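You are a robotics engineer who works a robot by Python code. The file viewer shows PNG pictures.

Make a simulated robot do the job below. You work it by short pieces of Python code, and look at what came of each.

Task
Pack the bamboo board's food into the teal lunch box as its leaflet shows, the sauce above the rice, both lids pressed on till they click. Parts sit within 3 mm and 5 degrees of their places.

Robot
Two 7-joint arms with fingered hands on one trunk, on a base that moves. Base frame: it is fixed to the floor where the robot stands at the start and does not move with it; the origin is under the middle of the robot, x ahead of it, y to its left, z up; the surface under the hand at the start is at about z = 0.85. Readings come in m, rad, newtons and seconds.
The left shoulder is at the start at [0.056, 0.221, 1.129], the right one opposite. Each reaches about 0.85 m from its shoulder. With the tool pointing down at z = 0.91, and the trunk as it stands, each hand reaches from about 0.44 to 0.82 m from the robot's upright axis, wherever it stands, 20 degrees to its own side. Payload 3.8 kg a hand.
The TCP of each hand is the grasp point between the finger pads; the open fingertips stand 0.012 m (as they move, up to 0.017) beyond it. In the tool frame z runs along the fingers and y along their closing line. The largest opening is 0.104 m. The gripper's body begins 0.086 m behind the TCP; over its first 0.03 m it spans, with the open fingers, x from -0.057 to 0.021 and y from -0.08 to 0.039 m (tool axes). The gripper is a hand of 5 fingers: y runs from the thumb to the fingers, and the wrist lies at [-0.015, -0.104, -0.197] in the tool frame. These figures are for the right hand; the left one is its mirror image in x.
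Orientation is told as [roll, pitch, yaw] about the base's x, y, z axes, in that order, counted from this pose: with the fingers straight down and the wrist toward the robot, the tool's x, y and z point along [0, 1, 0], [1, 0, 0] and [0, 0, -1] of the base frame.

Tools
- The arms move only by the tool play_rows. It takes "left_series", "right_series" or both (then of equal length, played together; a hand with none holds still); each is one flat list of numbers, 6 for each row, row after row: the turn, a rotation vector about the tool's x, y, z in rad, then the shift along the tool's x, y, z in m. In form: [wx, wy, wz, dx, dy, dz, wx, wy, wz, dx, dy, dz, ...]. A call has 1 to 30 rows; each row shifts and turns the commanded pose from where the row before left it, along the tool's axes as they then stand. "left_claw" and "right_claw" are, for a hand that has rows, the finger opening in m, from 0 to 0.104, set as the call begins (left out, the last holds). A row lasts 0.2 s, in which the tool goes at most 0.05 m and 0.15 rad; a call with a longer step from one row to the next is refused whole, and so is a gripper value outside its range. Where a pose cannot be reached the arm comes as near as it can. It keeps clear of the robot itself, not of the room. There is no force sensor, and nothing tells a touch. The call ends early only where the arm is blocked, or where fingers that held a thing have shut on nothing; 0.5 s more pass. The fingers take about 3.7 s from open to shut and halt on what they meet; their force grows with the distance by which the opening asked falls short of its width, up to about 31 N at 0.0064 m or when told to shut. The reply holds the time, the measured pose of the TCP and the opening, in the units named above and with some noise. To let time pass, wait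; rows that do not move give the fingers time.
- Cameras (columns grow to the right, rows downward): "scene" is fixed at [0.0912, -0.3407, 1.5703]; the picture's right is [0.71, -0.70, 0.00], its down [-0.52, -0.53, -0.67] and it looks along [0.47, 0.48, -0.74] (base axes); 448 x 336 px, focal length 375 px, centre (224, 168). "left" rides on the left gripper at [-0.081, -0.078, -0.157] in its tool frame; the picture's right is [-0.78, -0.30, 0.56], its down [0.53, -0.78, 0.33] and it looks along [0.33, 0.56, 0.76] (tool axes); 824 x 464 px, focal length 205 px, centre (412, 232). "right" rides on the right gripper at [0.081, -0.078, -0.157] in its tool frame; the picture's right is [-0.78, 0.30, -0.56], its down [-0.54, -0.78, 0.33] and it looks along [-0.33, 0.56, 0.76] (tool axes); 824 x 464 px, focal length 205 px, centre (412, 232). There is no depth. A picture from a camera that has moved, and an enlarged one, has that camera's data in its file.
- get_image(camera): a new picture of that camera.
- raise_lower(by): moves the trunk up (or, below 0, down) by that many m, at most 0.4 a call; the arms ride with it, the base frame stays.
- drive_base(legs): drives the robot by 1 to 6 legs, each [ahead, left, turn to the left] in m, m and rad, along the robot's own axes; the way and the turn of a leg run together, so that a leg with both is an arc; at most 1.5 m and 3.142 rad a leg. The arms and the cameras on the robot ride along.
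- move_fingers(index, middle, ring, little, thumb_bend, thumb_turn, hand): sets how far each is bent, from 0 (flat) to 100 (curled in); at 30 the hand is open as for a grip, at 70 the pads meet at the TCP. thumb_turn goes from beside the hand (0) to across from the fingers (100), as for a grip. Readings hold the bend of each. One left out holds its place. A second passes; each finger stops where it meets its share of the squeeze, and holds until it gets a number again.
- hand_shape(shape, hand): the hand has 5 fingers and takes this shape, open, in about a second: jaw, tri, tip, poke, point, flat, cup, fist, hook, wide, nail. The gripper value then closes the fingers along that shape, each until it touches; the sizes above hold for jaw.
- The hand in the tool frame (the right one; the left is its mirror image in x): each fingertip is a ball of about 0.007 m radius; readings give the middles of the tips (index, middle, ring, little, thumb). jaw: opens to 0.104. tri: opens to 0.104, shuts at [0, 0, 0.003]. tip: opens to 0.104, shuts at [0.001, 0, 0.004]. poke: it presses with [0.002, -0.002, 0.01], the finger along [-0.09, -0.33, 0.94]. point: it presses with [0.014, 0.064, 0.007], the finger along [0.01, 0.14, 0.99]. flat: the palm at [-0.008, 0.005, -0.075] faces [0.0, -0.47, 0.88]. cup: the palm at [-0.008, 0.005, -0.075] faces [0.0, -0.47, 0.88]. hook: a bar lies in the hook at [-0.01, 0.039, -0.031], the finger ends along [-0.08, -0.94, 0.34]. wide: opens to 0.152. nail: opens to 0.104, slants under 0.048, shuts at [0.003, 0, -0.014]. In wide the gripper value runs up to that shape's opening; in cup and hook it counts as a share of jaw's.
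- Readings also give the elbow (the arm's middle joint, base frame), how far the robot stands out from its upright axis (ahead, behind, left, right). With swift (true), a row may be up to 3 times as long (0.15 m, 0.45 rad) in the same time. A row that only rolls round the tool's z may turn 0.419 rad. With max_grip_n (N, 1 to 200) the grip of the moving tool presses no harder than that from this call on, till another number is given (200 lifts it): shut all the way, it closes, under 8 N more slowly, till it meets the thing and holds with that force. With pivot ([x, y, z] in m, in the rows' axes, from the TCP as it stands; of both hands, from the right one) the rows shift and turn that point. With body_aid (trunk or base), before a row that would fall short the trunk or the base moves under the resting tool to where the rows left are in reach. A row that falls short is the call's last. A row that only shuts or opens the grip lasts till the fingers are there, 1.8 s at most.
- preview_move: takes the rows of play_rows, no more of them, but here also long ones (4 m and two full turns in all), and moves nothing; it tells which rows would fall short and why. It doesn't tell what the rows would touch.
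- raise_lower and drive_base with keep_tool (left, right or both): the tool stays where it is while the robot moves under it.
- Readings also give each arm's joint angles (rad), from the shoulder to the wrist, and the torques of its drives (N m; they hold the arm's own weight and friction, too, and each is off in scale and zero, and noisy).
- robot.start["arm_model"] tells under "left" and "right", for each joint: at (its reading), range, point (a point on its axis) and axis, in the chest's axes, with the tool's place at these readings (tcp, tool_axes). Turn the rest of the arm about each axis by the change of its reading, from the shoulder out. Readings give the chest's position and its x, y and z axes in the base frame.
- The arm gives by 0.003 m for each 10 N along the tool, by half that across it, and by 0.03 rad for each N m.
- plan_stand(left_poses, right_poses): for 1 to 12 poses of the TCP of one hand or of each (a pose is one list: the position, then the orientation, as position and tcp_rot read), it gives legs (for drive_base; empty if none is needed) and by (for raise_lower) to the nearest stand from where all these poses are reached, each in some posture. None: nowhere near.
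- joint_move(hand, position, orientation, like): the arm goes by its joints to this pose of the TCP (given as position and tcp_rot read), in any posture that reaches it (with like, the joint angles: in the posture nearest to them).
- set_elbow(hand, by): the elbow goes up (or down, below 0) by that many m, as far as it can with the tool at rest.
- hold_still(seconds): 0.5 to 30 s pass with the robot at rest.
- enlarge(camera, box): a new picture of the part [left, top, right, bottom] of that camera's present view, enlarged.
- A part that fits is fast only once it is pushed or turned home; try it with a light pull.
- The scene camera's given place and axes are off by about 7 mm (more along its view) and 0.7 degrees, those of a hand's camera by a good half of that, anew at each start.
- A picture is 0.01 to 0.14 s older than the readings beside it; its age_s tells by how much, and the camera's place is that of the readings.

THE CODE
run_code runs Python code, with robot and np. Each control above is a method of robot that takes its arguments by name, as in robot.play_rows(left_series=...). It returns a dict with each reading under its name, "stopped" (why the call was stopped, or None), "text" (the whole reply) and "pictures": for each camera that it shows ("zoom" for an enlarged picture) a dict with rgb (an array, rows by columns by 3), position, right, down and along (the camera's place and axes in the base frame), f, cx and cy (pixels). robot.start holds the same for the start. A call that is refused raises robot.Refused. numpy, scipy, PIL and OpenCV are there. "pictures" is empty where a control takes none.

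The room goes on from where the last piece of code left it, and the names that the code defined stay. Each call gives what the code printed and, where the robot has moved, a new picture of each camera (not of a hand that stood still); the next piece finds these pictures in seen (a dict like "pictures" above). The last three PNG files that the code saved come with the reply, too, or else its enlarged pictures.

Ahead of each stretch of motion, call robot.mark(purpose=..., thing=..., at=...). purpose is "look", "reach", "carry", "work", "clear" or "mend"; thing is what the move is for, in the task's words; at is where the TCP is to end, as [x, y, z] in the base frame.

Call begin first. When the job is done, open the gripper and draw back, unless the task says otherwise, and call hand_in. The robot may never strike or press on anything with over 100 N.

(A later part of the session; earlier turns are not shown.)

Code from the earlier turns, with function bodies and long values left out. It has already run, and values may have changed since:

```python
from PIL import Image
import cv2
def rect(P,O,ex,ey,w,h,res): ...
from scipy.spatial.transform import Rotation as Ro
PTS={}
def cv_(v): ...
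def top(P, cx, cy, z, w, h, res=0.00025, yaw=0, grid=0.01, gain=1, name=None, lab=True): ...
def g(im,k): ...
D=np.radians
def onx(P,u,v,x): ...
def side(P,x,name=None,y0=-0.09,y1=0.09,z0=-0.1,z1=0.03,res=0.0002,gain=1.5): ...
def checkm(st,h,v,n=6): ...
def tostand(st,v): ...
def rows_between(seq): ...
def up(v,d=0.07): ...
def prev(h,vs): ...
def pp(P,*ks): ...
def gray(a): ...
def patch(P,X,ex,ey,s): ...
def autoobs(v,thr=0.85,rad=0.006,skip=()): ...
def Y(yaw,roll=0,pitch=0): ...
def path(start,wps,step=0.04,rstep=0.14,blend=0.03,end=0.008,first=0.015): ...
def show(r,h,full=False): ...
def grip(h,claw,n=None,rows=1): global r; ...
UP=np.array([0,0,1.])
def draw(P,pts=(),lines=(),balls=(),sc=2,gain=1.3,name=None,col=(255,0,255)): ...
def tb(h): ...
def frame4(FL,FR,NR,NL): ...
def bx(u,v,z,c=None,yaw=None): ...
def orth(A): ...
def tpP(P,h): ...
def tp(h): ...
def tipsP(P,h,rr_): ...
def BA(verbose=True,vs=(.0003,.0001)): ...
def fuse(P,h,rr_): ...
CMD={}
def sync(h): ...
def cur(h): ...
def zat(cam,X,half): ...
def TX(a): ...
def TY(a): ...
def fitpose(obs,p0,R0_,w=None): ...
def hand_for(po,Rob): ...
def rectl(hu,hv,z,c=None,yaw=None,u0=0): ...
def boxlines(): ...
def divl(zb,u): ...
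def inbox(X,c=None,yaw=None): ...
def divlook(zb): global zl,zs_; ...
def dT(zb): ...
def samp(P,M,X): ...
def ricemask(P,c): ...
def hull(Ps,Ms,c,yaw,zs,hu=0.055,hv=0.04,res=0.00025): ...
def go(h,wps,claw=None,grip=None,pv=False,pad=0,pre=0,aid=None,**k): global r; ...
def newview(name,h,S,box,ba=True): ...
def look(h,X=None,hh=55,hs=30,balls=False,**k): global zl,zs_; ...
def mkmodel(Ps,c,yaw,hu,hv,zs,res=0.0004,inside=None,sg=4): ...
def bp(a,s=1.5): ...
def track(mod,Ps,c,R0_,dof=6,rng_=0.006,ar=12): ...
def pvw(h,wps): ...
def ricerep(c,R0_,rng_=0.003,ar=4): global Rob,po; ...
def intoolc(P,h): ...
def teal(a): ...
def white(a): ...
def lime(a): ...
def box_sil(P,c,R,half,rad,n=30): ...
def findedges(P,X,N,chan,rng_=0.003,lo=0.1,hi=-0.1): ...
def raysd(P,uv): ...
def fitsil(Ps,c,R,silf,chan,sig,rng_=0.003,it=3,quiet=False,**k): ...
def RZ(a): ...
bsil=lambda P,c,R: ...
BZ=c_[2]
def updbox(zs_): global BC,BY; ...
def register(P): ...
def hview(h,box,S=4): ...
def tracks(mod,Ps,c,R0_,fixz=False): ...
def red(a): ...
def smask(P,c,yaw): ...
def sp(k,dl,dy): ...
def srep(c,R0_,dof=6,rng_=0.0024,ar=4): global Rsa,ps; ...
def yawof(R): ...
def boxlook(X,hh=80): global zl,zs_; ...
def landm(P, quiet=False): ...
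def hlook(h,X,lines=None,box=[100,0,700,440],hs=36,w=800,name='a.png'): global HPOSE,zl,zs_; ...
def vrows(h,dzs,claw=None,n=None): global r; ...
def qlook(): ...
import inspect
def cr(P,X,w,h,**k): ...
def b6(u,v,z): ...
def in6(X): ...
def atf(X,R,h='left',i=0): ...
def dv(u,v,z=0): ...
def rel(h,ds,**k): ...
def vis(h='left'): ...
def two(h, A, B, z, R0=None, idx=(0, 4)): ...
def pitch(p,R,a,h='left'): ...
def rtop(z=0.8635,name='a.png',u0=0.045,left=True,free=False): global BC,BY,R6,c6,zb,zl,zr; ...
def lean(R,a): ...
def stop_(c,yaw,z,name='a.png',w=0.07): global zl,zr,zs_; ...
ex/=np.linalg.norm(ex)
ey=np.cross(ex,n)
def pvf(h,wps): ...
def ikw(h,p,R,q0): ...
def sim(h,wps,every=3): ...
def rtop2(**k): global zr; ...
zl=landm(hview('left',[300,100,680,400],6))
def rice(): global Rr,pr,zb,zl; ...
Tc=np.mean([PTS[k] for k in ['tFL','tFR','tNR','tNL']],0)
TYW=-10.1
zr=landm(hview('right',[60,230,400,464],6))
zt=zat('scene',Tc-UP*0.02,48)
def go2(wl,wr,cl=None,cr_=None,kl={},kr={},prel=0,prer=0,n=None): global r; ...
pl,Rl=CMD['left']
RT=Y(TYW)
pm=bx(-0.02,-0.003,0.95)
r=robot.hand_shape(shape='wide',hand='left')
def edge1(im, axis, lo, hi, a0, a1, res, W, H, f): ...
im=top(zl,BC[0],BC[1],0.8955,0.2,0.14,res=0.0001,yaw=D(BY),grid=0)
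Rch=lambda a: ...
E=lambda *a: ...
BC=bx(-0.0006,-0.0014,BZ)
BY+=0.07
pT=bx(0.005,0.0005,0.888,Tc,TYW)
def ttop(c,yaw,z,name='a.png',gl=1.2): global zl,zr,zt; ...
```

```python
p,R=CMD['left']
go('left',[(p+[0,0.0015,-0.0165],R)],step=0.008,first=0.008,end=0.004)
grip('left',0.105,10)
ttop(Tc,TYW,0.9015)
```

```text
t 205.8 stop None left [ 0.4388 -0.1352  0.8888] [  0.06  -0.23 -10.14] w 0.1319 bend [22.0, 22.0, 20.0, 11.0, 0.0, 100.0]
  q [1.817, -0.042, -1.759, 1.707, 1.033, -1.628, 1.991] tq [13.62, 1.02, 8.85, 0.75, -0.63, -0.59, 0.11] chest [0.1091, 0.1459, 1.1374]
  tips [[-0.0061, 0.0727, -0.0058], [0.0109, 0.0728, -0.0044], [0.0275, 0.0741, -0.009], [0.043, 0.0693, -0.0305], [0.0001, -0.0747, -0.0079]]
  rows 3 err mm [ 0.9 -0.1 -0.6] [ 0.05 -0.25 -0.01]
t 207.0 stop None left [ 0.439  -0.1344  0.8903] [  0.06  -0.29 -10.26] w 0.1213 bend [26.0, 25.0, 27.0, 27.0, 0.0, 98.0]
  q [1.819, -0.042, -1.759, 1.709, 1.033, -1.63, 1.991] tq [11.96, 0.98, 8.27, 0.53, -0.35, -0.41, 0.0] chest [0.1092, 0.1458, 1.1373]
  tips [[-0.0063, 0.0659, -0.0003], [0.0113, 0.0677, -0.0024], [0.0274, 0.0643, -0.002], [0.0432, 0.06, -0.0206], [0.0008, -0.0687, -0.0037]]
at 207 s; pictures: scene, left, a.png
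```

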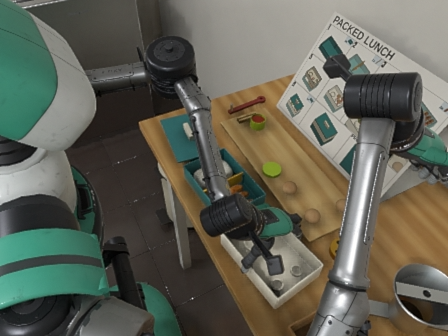

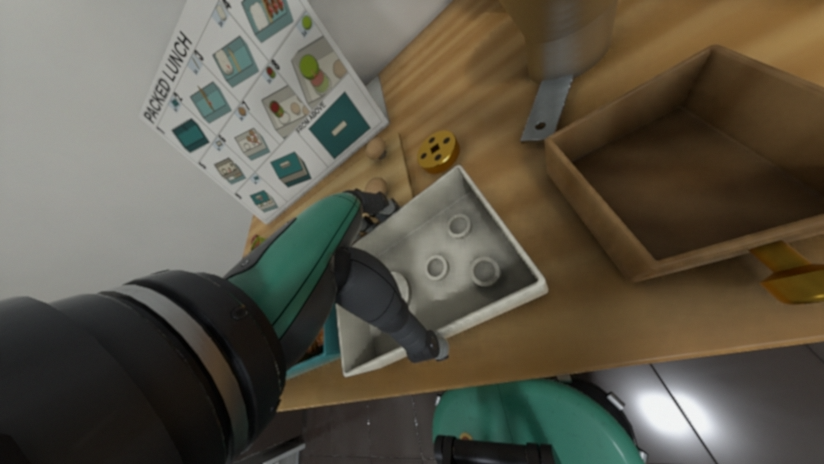

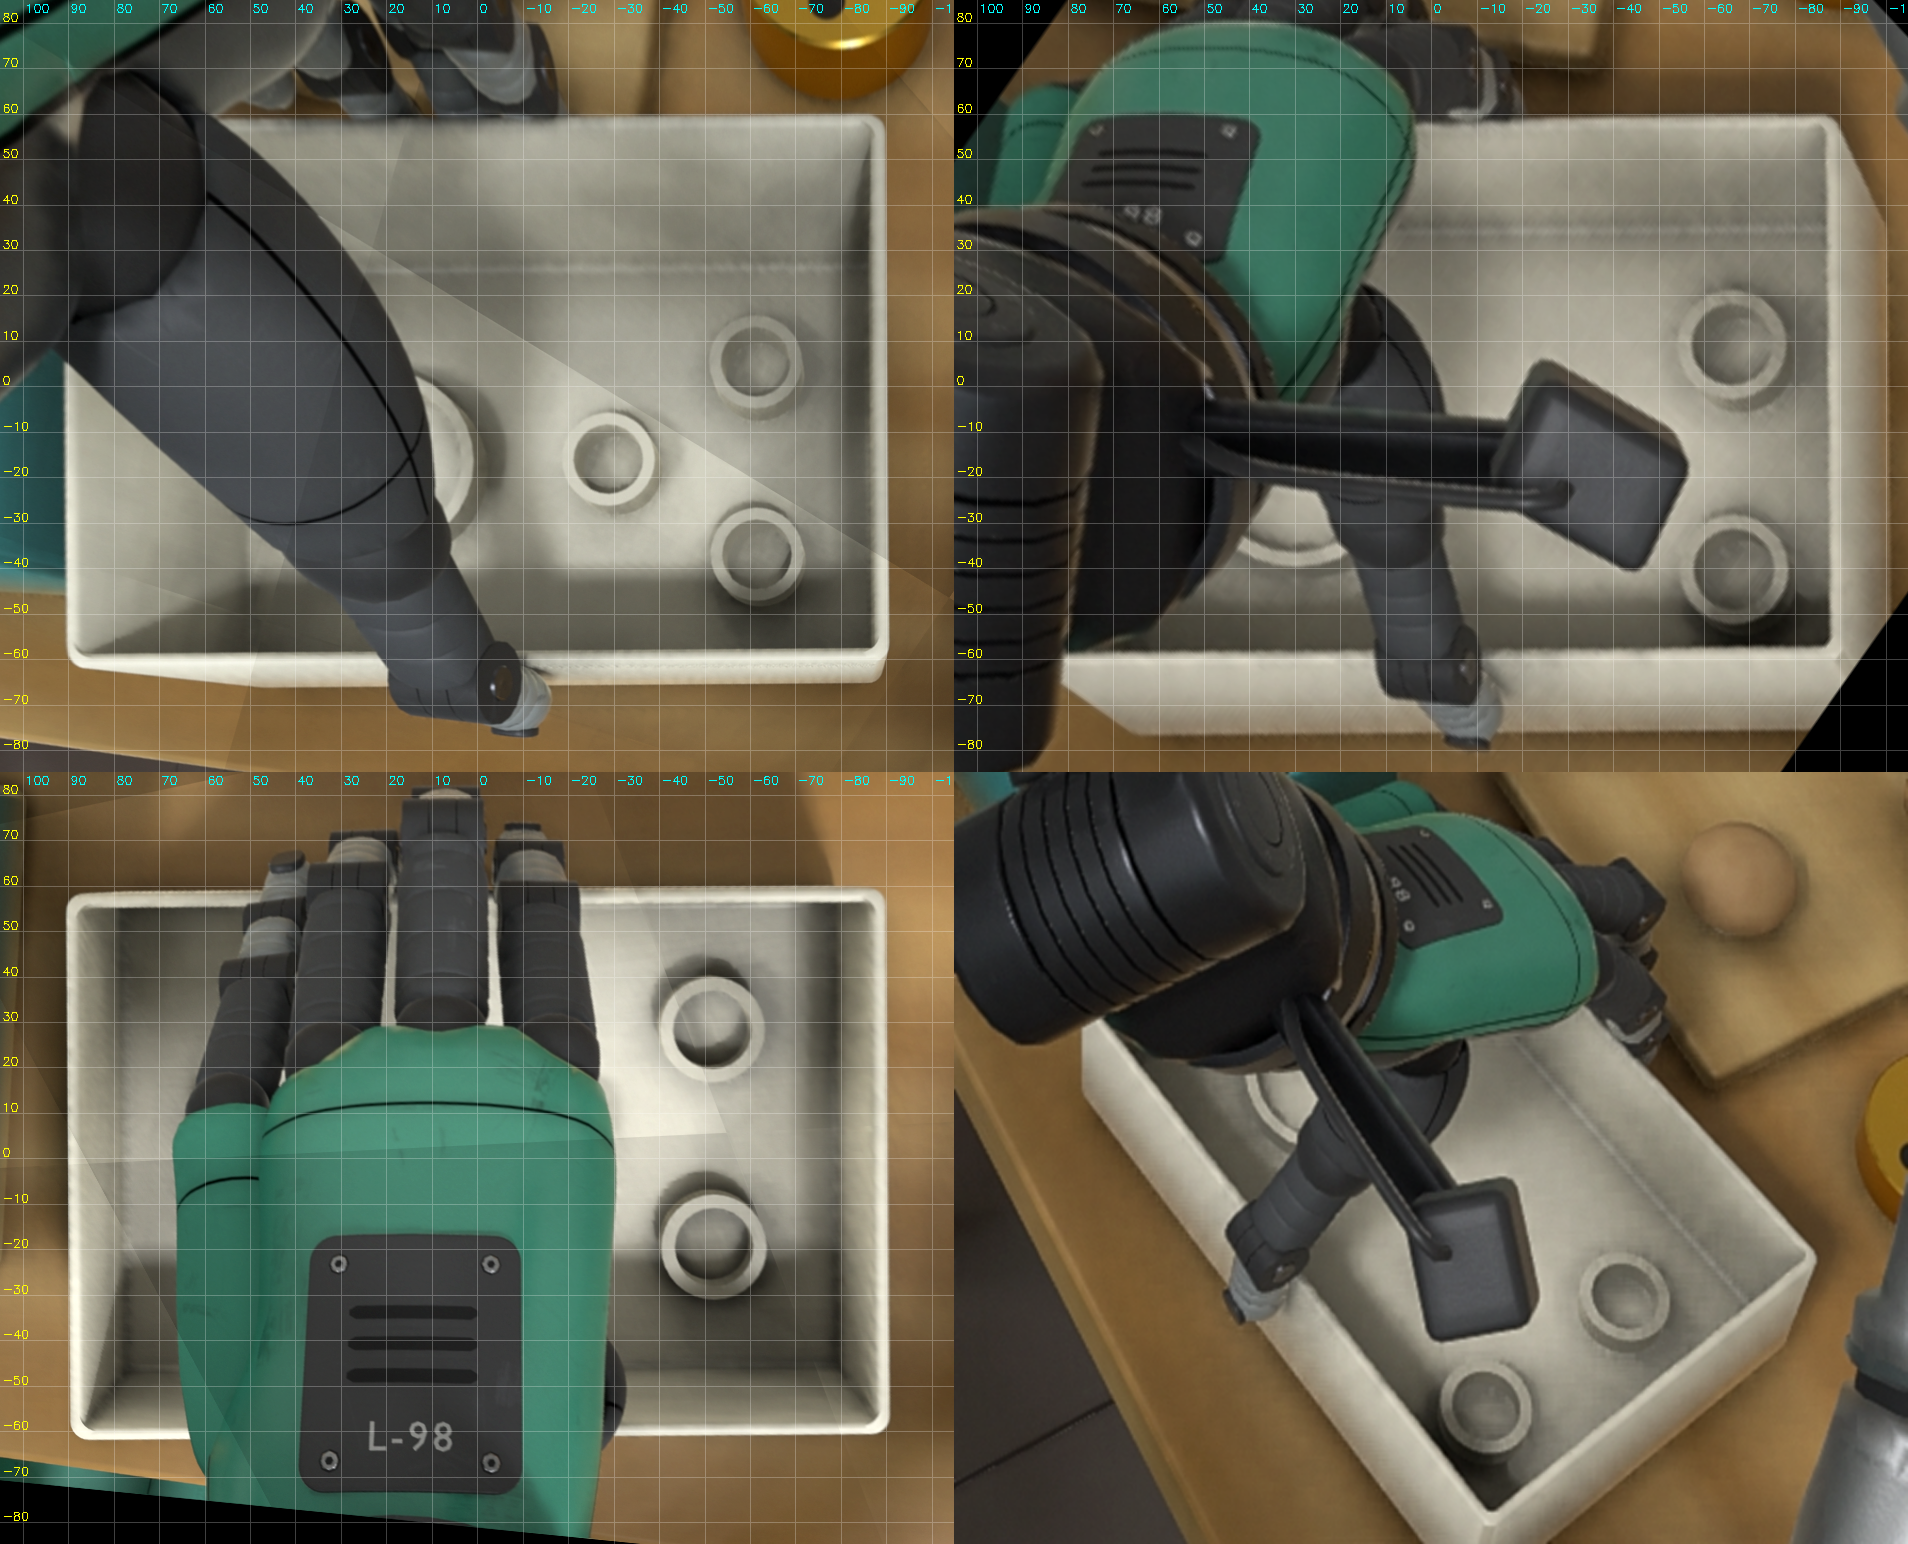

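```python
tc,tR=fitsil([zl,zr,zt],bx(0,-0.001,0.8792,Tc,TYW),RZ(TYW+0.4),bsil,white,[.02,.02,.02,.2,.2,.2],rng_=0.003);print(tc,Ro.from_matrix(tR).as_euler('xyz',degrees=True))
ph,Rh=vis();TH0=(Rh.T@(tc-ph),Rh.T@tR)
robot.mark(purpose='carry',thing='tray',at=bx(0.003,0.002,0.929).tolist())
vrows('left',[0.002,0.004,0.006,0.008])
def trayfit(z=None,name='a.png',ref=None):
    global tc,tR,TH,ph,Rh
    p,R=cur('left');tc=p+R@TH[0];tR=R@TH[1];yw=np.degrees(np.arctan2(tR[1,0],tR[0,0]))
    if ref is None: ttop(tc,yw,tc[2]+0.0223,name)
    else: ttop(BC,BY,tc[2]+0.0223,name)
    tc,tR=fitsil([zl,zr,zt],tc,tR,bsil,white,[.02,.02,.02,.2,.2,.2],rng_=0.004,it=4);ph,Rh=vis();TH=(Rh.T@(tc-ph),Rh.T@tR)
    print('tray',tc,Ro.from_matrix(tR).as_euler('xyz',degrees=True).round(2),'in hand change',((TH[0]-TH0[0])*1000).round(1),np.degrees(Ro.from_matrix(TH[1]@TH0[1].T).as_rotvec()).round(2))
TH=TH0;trayfit()
```

```text
sil n [90, 126, 31] dx [-0.02 -0.08  1.7 ] [ 0.12 -0.19  0.04] res mean/med -0.07 0.21
[ 0.4375 -0.1316  0.8809] [ 0.1548 -0.1659 -9.6577]
vision-cmd [ 0.2 -0.6  0.3] [array([213.7,  49.9, 890.5]), array([196. ,  50.8, 892.6]), array([213.9, -84.9, 893.1])]
t 208.3 stop None left [ 0.4379 -0.1345  0.9115] [  0.    -0.23 -10.26] w 0.1154 bend [24.0, 27.0, 27.0, 30.0, 10.0, 97.0]
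  q [1.82, -0.026, -1.698, 1.721, 1.04, -1.681, 1.958] tq [14.29, 1.21, 9.86, 0.65, -0.75, -0.69, 0.07] chest [0.1082, 0.1453, 1.1365]
  tips [[-0.0064, 0.0677, -0.0005], [0.0107, 0.0655, 0.0003], [0.028, 0.0639, -0.0029], [0.0433, 0.0564, -0.0188], [-0.0008, -0.0662, -0.0025]]
sil n [119, 122, 38] dx [ 0.8  -0.17 -1.76] [ 1.85 -0.28  0.26] res mean/med -0.12 0.21
vision-cmd [0.  0.2 1.7] [array([212.9,  51.4, 912. ]), array([196. ,  48.2, 911.2]), array([214.7, -82.6, 913.5])]
tray [ 0.4383 -0.1304  0.9006] [ 2.01 -0.06 -9.36] in hand change [0.6 0.8 1.7] [ 0.04  1.9  -0.26]
at 208 s; pictures: scene, left, a.png
```

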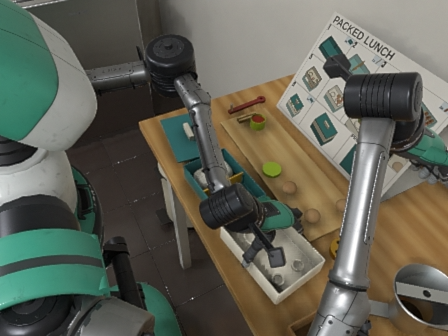

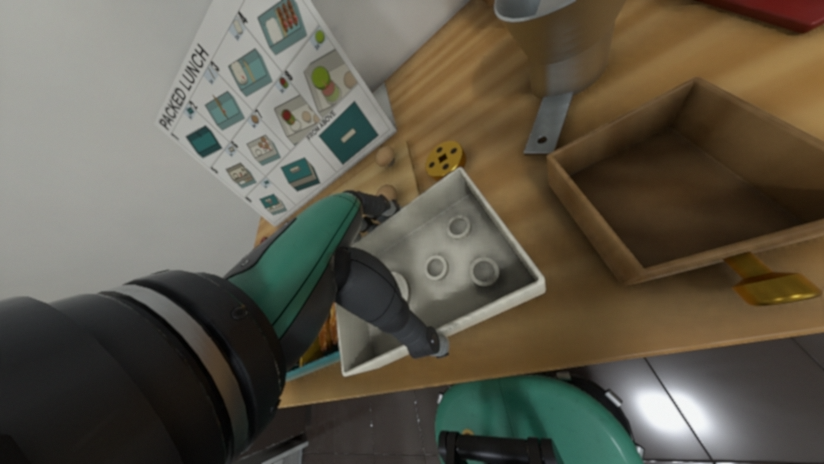

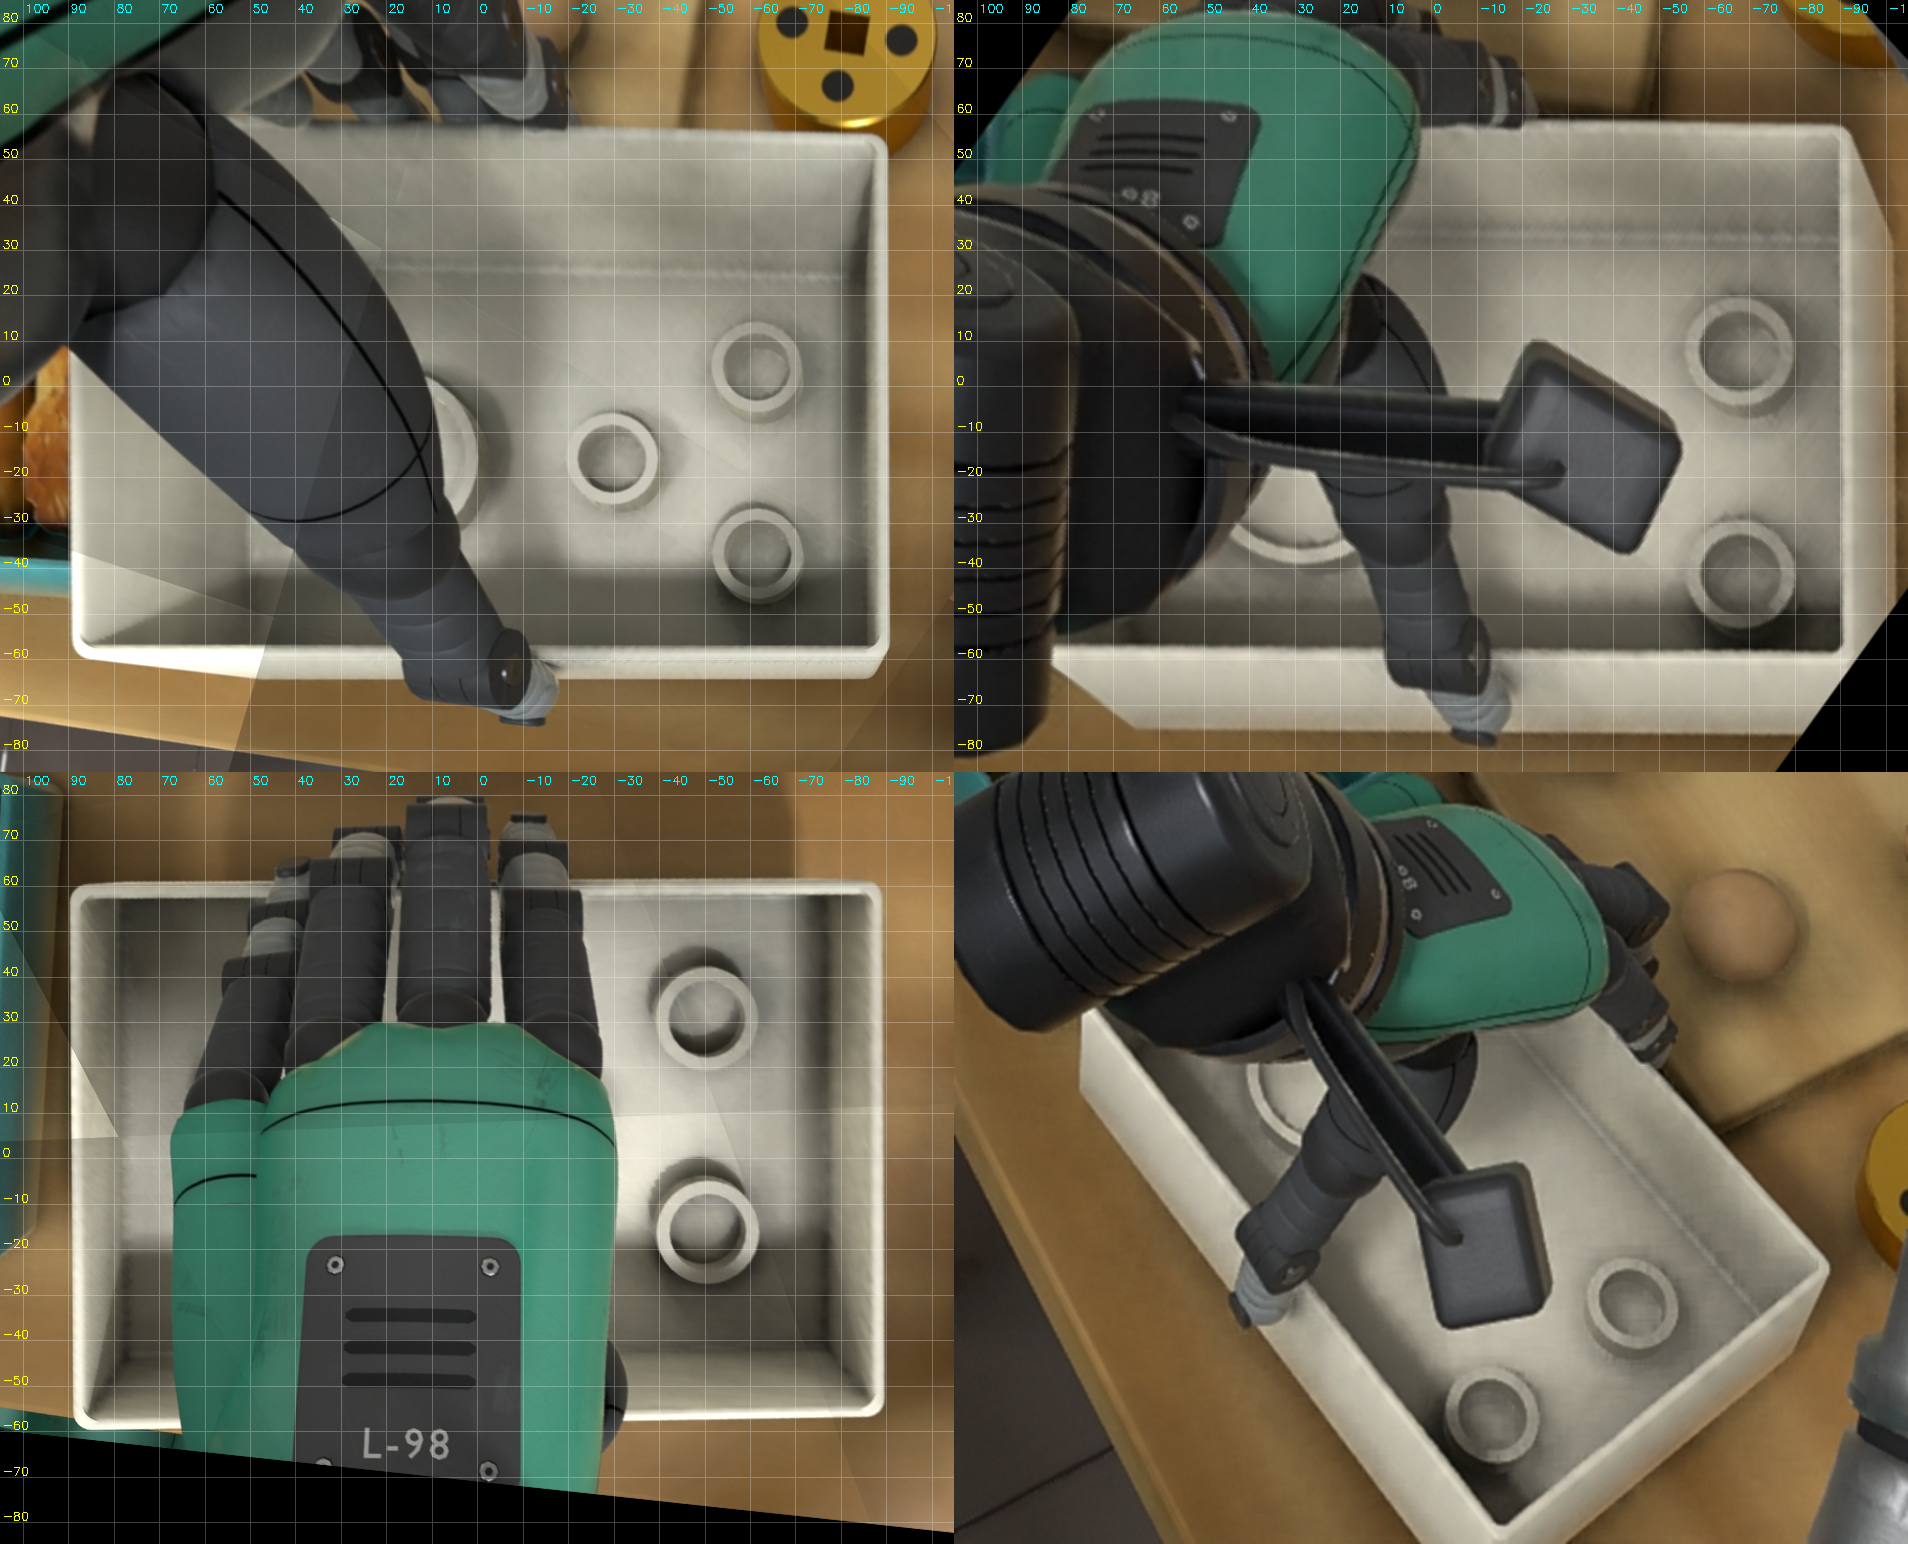

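```python
def hfor(c,Rw,H): R=Rw@H[1].T;return np.array(c)-R@H[0],R
p,R=CMD['left'];dR=R@Rh.T
p1,R1=hfor([BC[0],BC[1],0.932],RZ(BY),TH);OFF=np.array([0.0008,0.0005,0.0]);p1=p1-OFF;R1=dR@R1
go('left',[(p+UP*0.05,R),(p1+UP*0.018,R1),(p1,R1)],step=0.03,first=0.008,end=0.004,blend=0.018)
trayfit(ref=1);print(inbox(tc),np.degrees(Ro.from_matrix(RZ(-BY)@tR).as_rotvec()))
```

```text
t 211.7 stop None left [0.502  0.0612 0.9433] [ -1.83  -0.17 -13.98] w 0.1158 bend [26.0, 27.0, 27.0, 30.0, 10.0, 97.0]
  q [1.873, 0.778, -1.663, 2.381, 1.0, -1.593, 1.768] tq [11.45, -0.47, 8.77, 0.59, -0.89, -0.41, 0.05] chest [0.1082, 0.1455, 1.1366]
  tips [[-0.0064, 0.0656, -0.0006], [0.0107, 0.0655, 0.0003], [0.028, 0.0639, -0.0029], [0.0433, 0.0564, -0.0188], [-0.0003, -0.0678, -0.0022]]
  rows 15 err mm [-0.2  0.2  0.8] [ 0.13 -0.27  0.06]
sil n [88, 32, 38] dx [-0.19 -0.2  -0.95] [-0.46 -0.72 -0.22] res mean/med -0.04 0.13
vision-cmd [-0.3 -0.2  0.3] [array([ 12.2,  65.2, 944. ]), array([ -4.8,  65.3, 942.6]), array([  4.6, -68.1, 945.1])]
tray [0.5016 0.0653 0.9318] [ -0.15  -0.82 -13.39] in hand change [0.8 0.7 2.2] [-0.81  1.69  0.  ]
[  0.7399  -1.0676 931.8325] [-0.1459 -0.8155 -0.0655]
at 212 s; pictures: scene, left, a.png
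```

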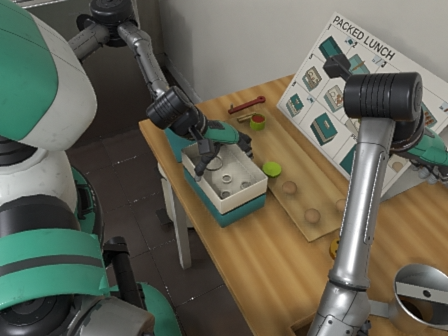

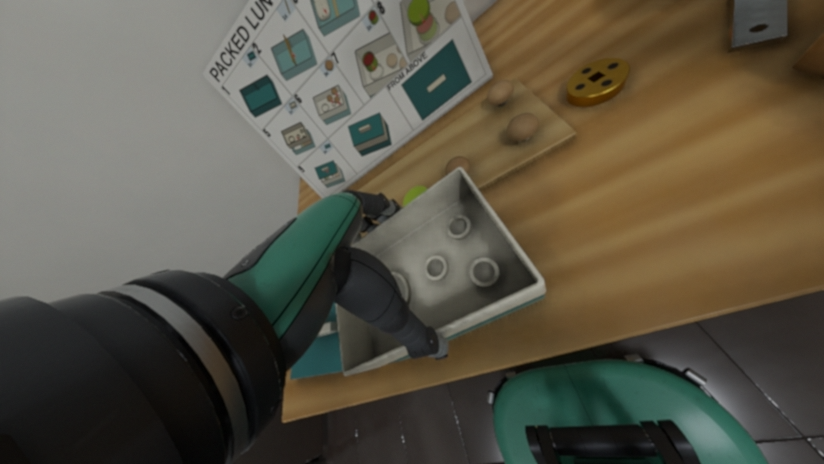

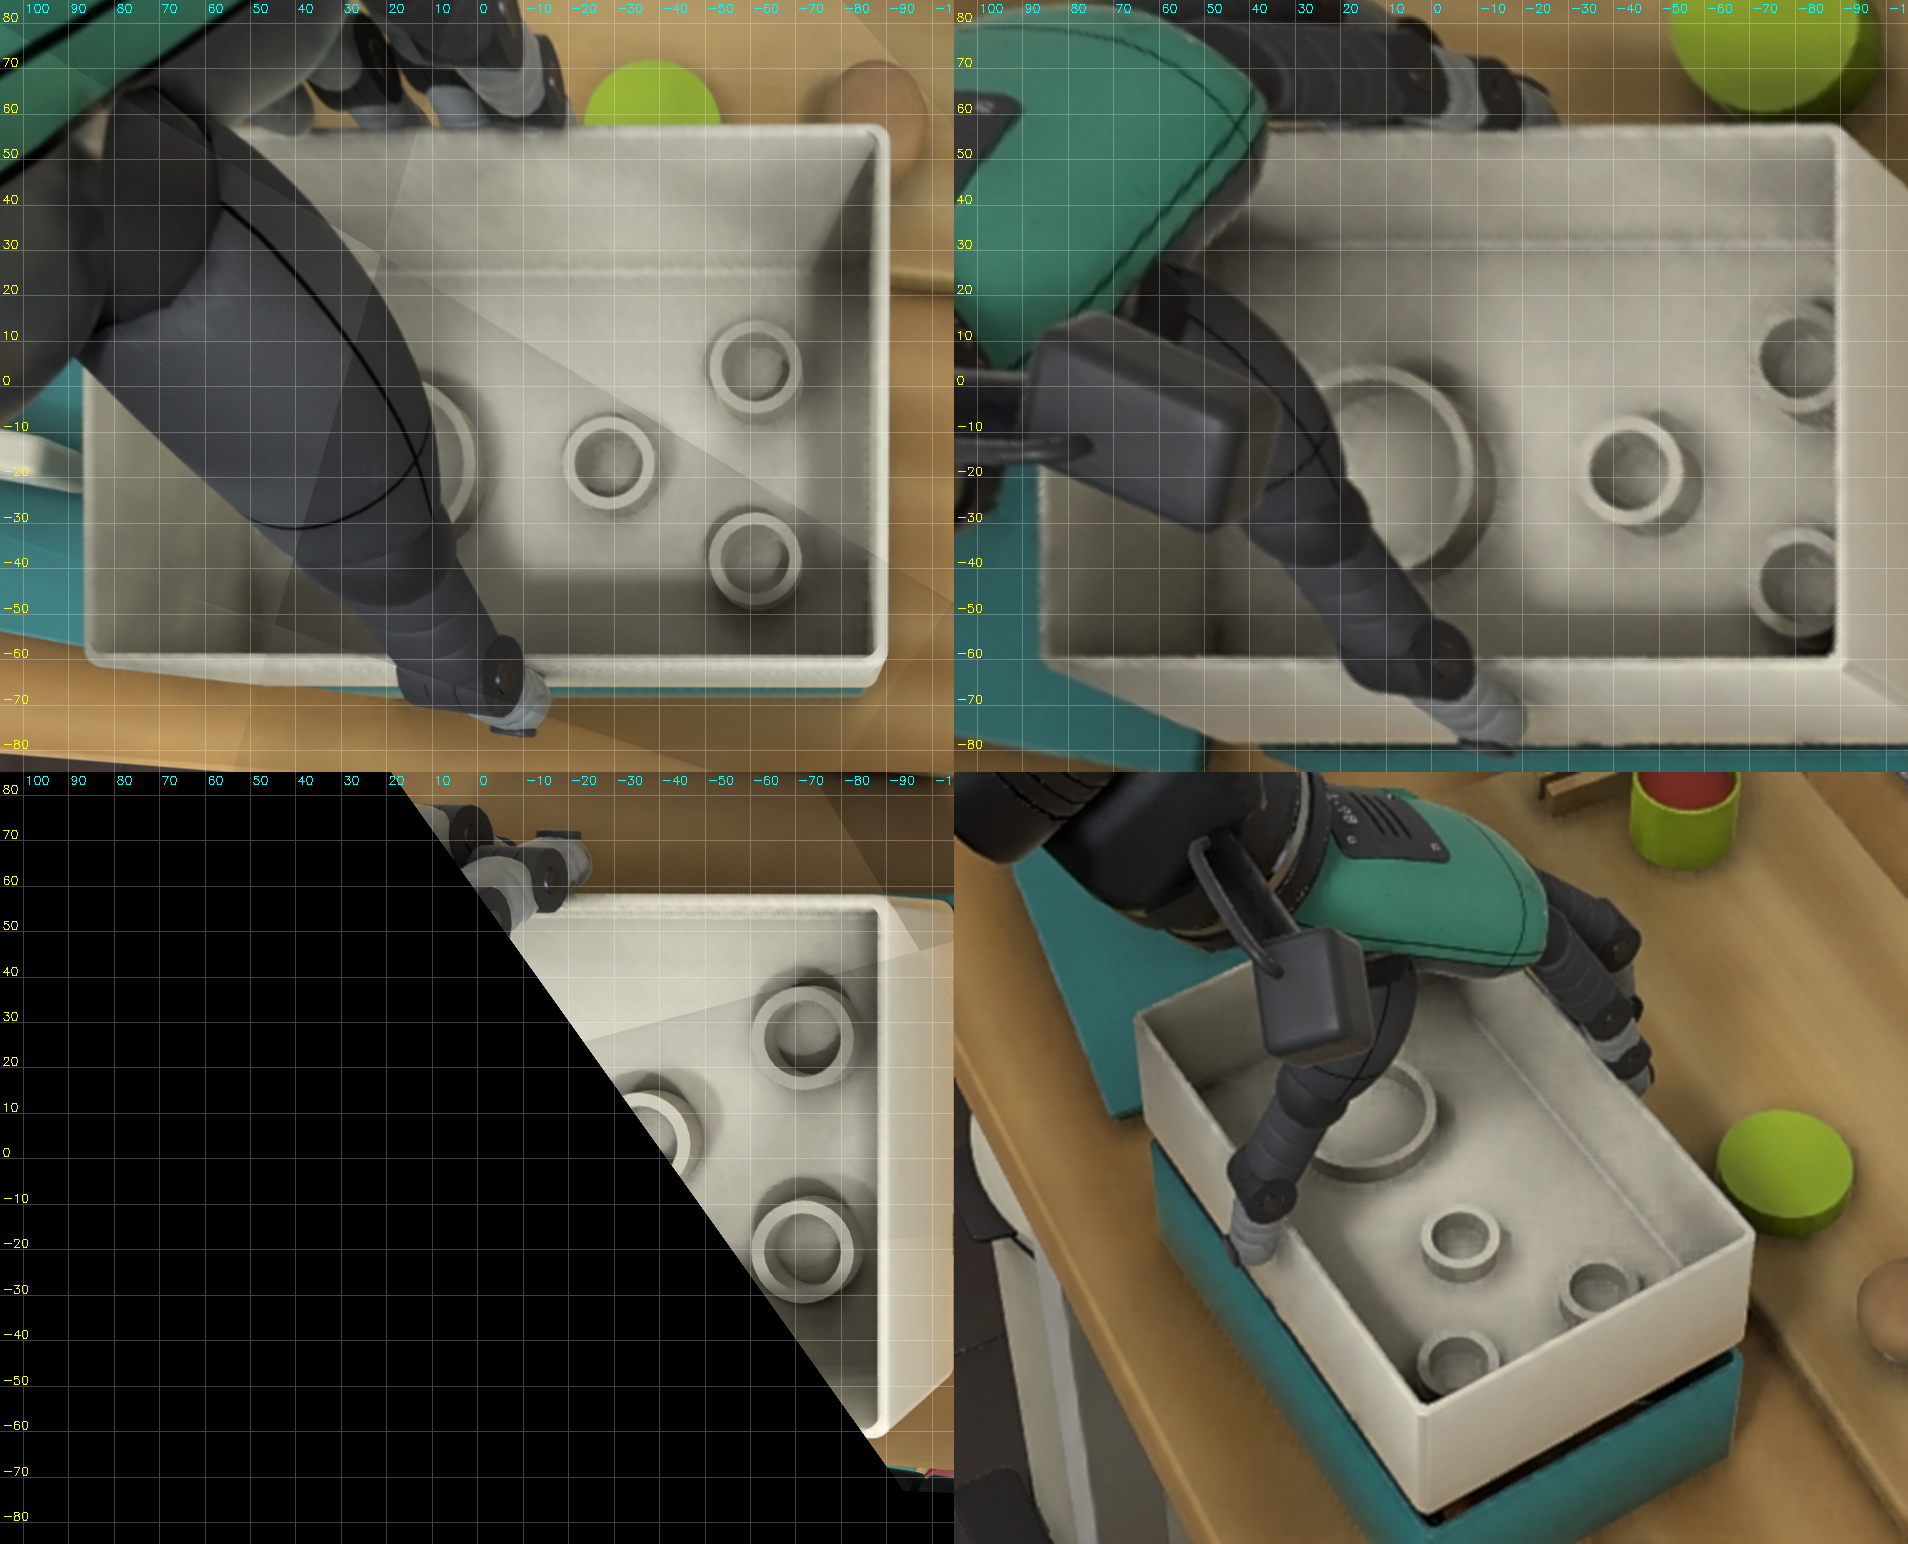

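```python
def fixto(c_new,Rw_new,c_now,Rw_now,h='left'):
    p,R=CMD[h];Q=Rw_new@Rw_now.T
    return np.array(c_new)+Q@(p-c_now),Q@R
p1,R1=fixto([BC[0],BC[1],0.927]+dv(0.2,0.3,0),RZ(BY),tc,tR)
go('left',[(p1,R1)],step=0.003,first=0.003,end=0.002)
def trayfit2():
    global tc,tR,TH,ph,Rh
    p,R=cur('left');tc=p+R@TH[0];tR=R@TH[1]
    ttop(BC,BY,tc[2]+0.0205)
    tc,tR=fitsil([zl,zr,zt],tc,tR,bsil,white,[.02,.02,.02,.2,.2,.2],rng_=0.004,it=4);ph,Rh=vis();TH=(Rh.T@(tc-ph),Rh.T@tR)
    print('in hand change',((TH[0]-TH0[0])*1000).round(1),np.degrees(Ro.from_matrix(TH[1]@TH0[1].T).as_rotvec()).round(2))
    print(inbox(tc),np.degrees(Ro.from_matrix(RZ(-BY)@tR).as_rotvec()))
trayfit2()
```

```text
t 212.8 stop None left [0.5038 0.0619 0.9385] [ -1.83   1.03 -13.98] w 0.1165 bend [26.0, 27.0, 27.0, 30.0, 10.0, 97.0]
  q [1.862, 0.785, -1.663, 2.367, 1.011, -1.58, 1.751] tq [12.38, -0.79, 8.74, 0.47, -0.81, -0.41, 0.07] chest [0.1083, 0.1454, 1.1366]
  tips [[-0.0064, 0.0656, -0.0006], [0.0107, 0.0655, 0.0003], [0.028, 0.0639, -0.0029], [0.0433, 0.0564, -0.0188], [-0.0004, -0.0672, -0.0021]]
  rows 3 err mm [0.1 0.9 0.9] [0.15 0.11 0.04]
sil n [109, 28, 32] dx [-0.16 -1.03  0.48] [-1.43  1.05  0.24] res mean/med -0.02 0.16
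vision-cmd [0.3 0.6 0.9] [array([ 10.7,  67.2, 938.5]), array([ -6.3,  67.3, 937. ]), array([  3.2, -65.4, 942.1])]
in hand change [-0.1  0.5  1.7] [-0.13  0.09 -0.25]
[  0.0786   0.5039 928.0723] [-1.6358  1.0231  0.205 ]
at 213 s; pictures: scene, left, a.png
```

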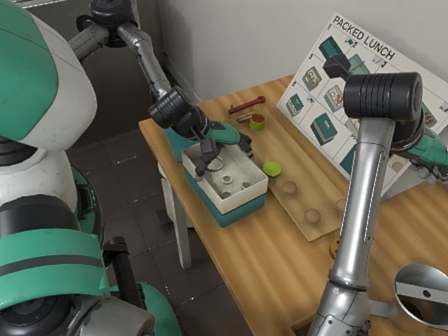

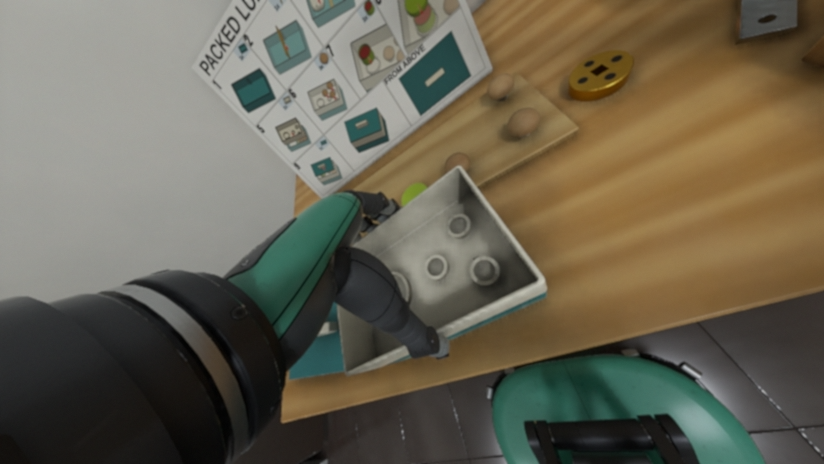

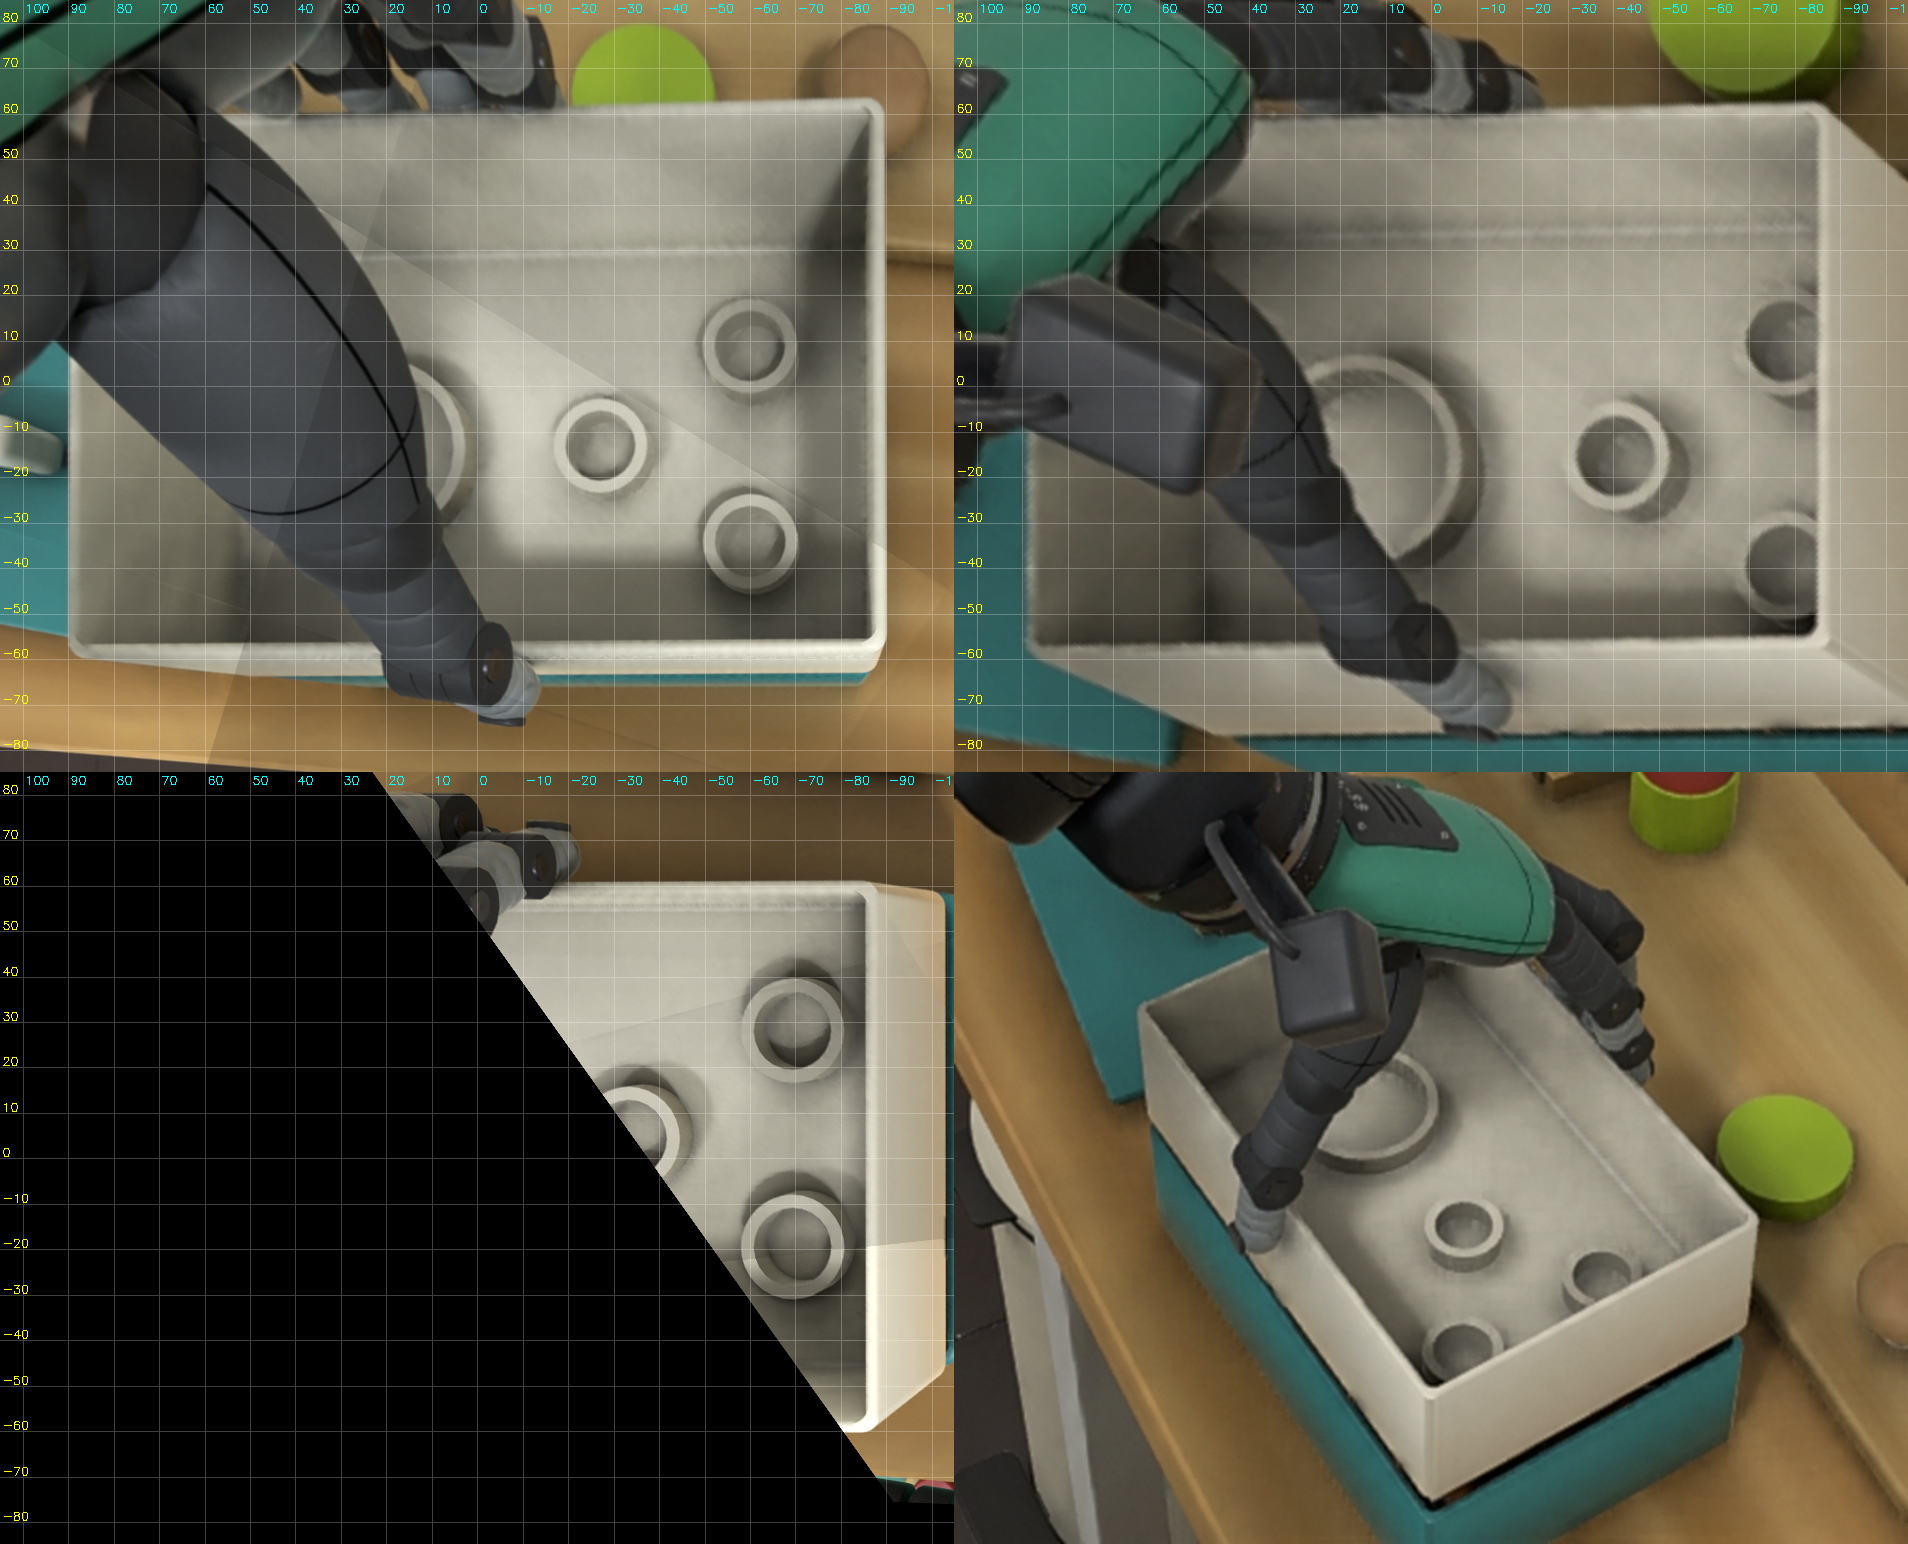

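```python
def side(P,face,z0=0.885,z1=0.925,res=0.00012,gain=1.8):
    eu=dv(1000,0);ev=dv(0,1000)
    if face=='R': im=rect(P,bx(0.09,-0.066,z1),ev,-UP,0.132,z1-z0,res)
    else: im=rect(P,bx(-0.096,-0.06,z1),eu,-UP,0.192,z1-z0,res)
    im=np.ascontiguousarray(g(im,gain))
    for z in np.arange(np.ceil(z0*200)/200,z1,0.005):
        v=int((z1-z)/res);cv2.line(im,(0,v),(30,v),(255,255,0),1);cv2.putText(im,'%d'%round(z*1000),(32,v+4),0,0.4,(255,255,0),1);cv2.line(im,(im.shape[1]-30,v),(im.shape[1],v),(255,255,0),1)
    return np.pad(im,((0,6),(0,int(0.192/res)+2-im.shape[1]),(0,0)))
zs1=zat('scene',bx(0.09,0,0.90),26);zs2=zat('scene',bx(0,-0.06,0.90),32)
Image.fromarray(np.vstack([side(zs1,'R'),side(zs2,'N'),side(zr,'R')])).save('a.png')
# the foot in the leaflet's step 5
P=cv_('L1');Xc=PTS['lfBL'];Image.fromarray(g(rect(P,Xc-ey*0.36-ex*0.005,ex,ey,0.5,0.37,0.0003),1.3)).save('b.png')
```

```text
at 213 s; pictures: a.png, b.png
```

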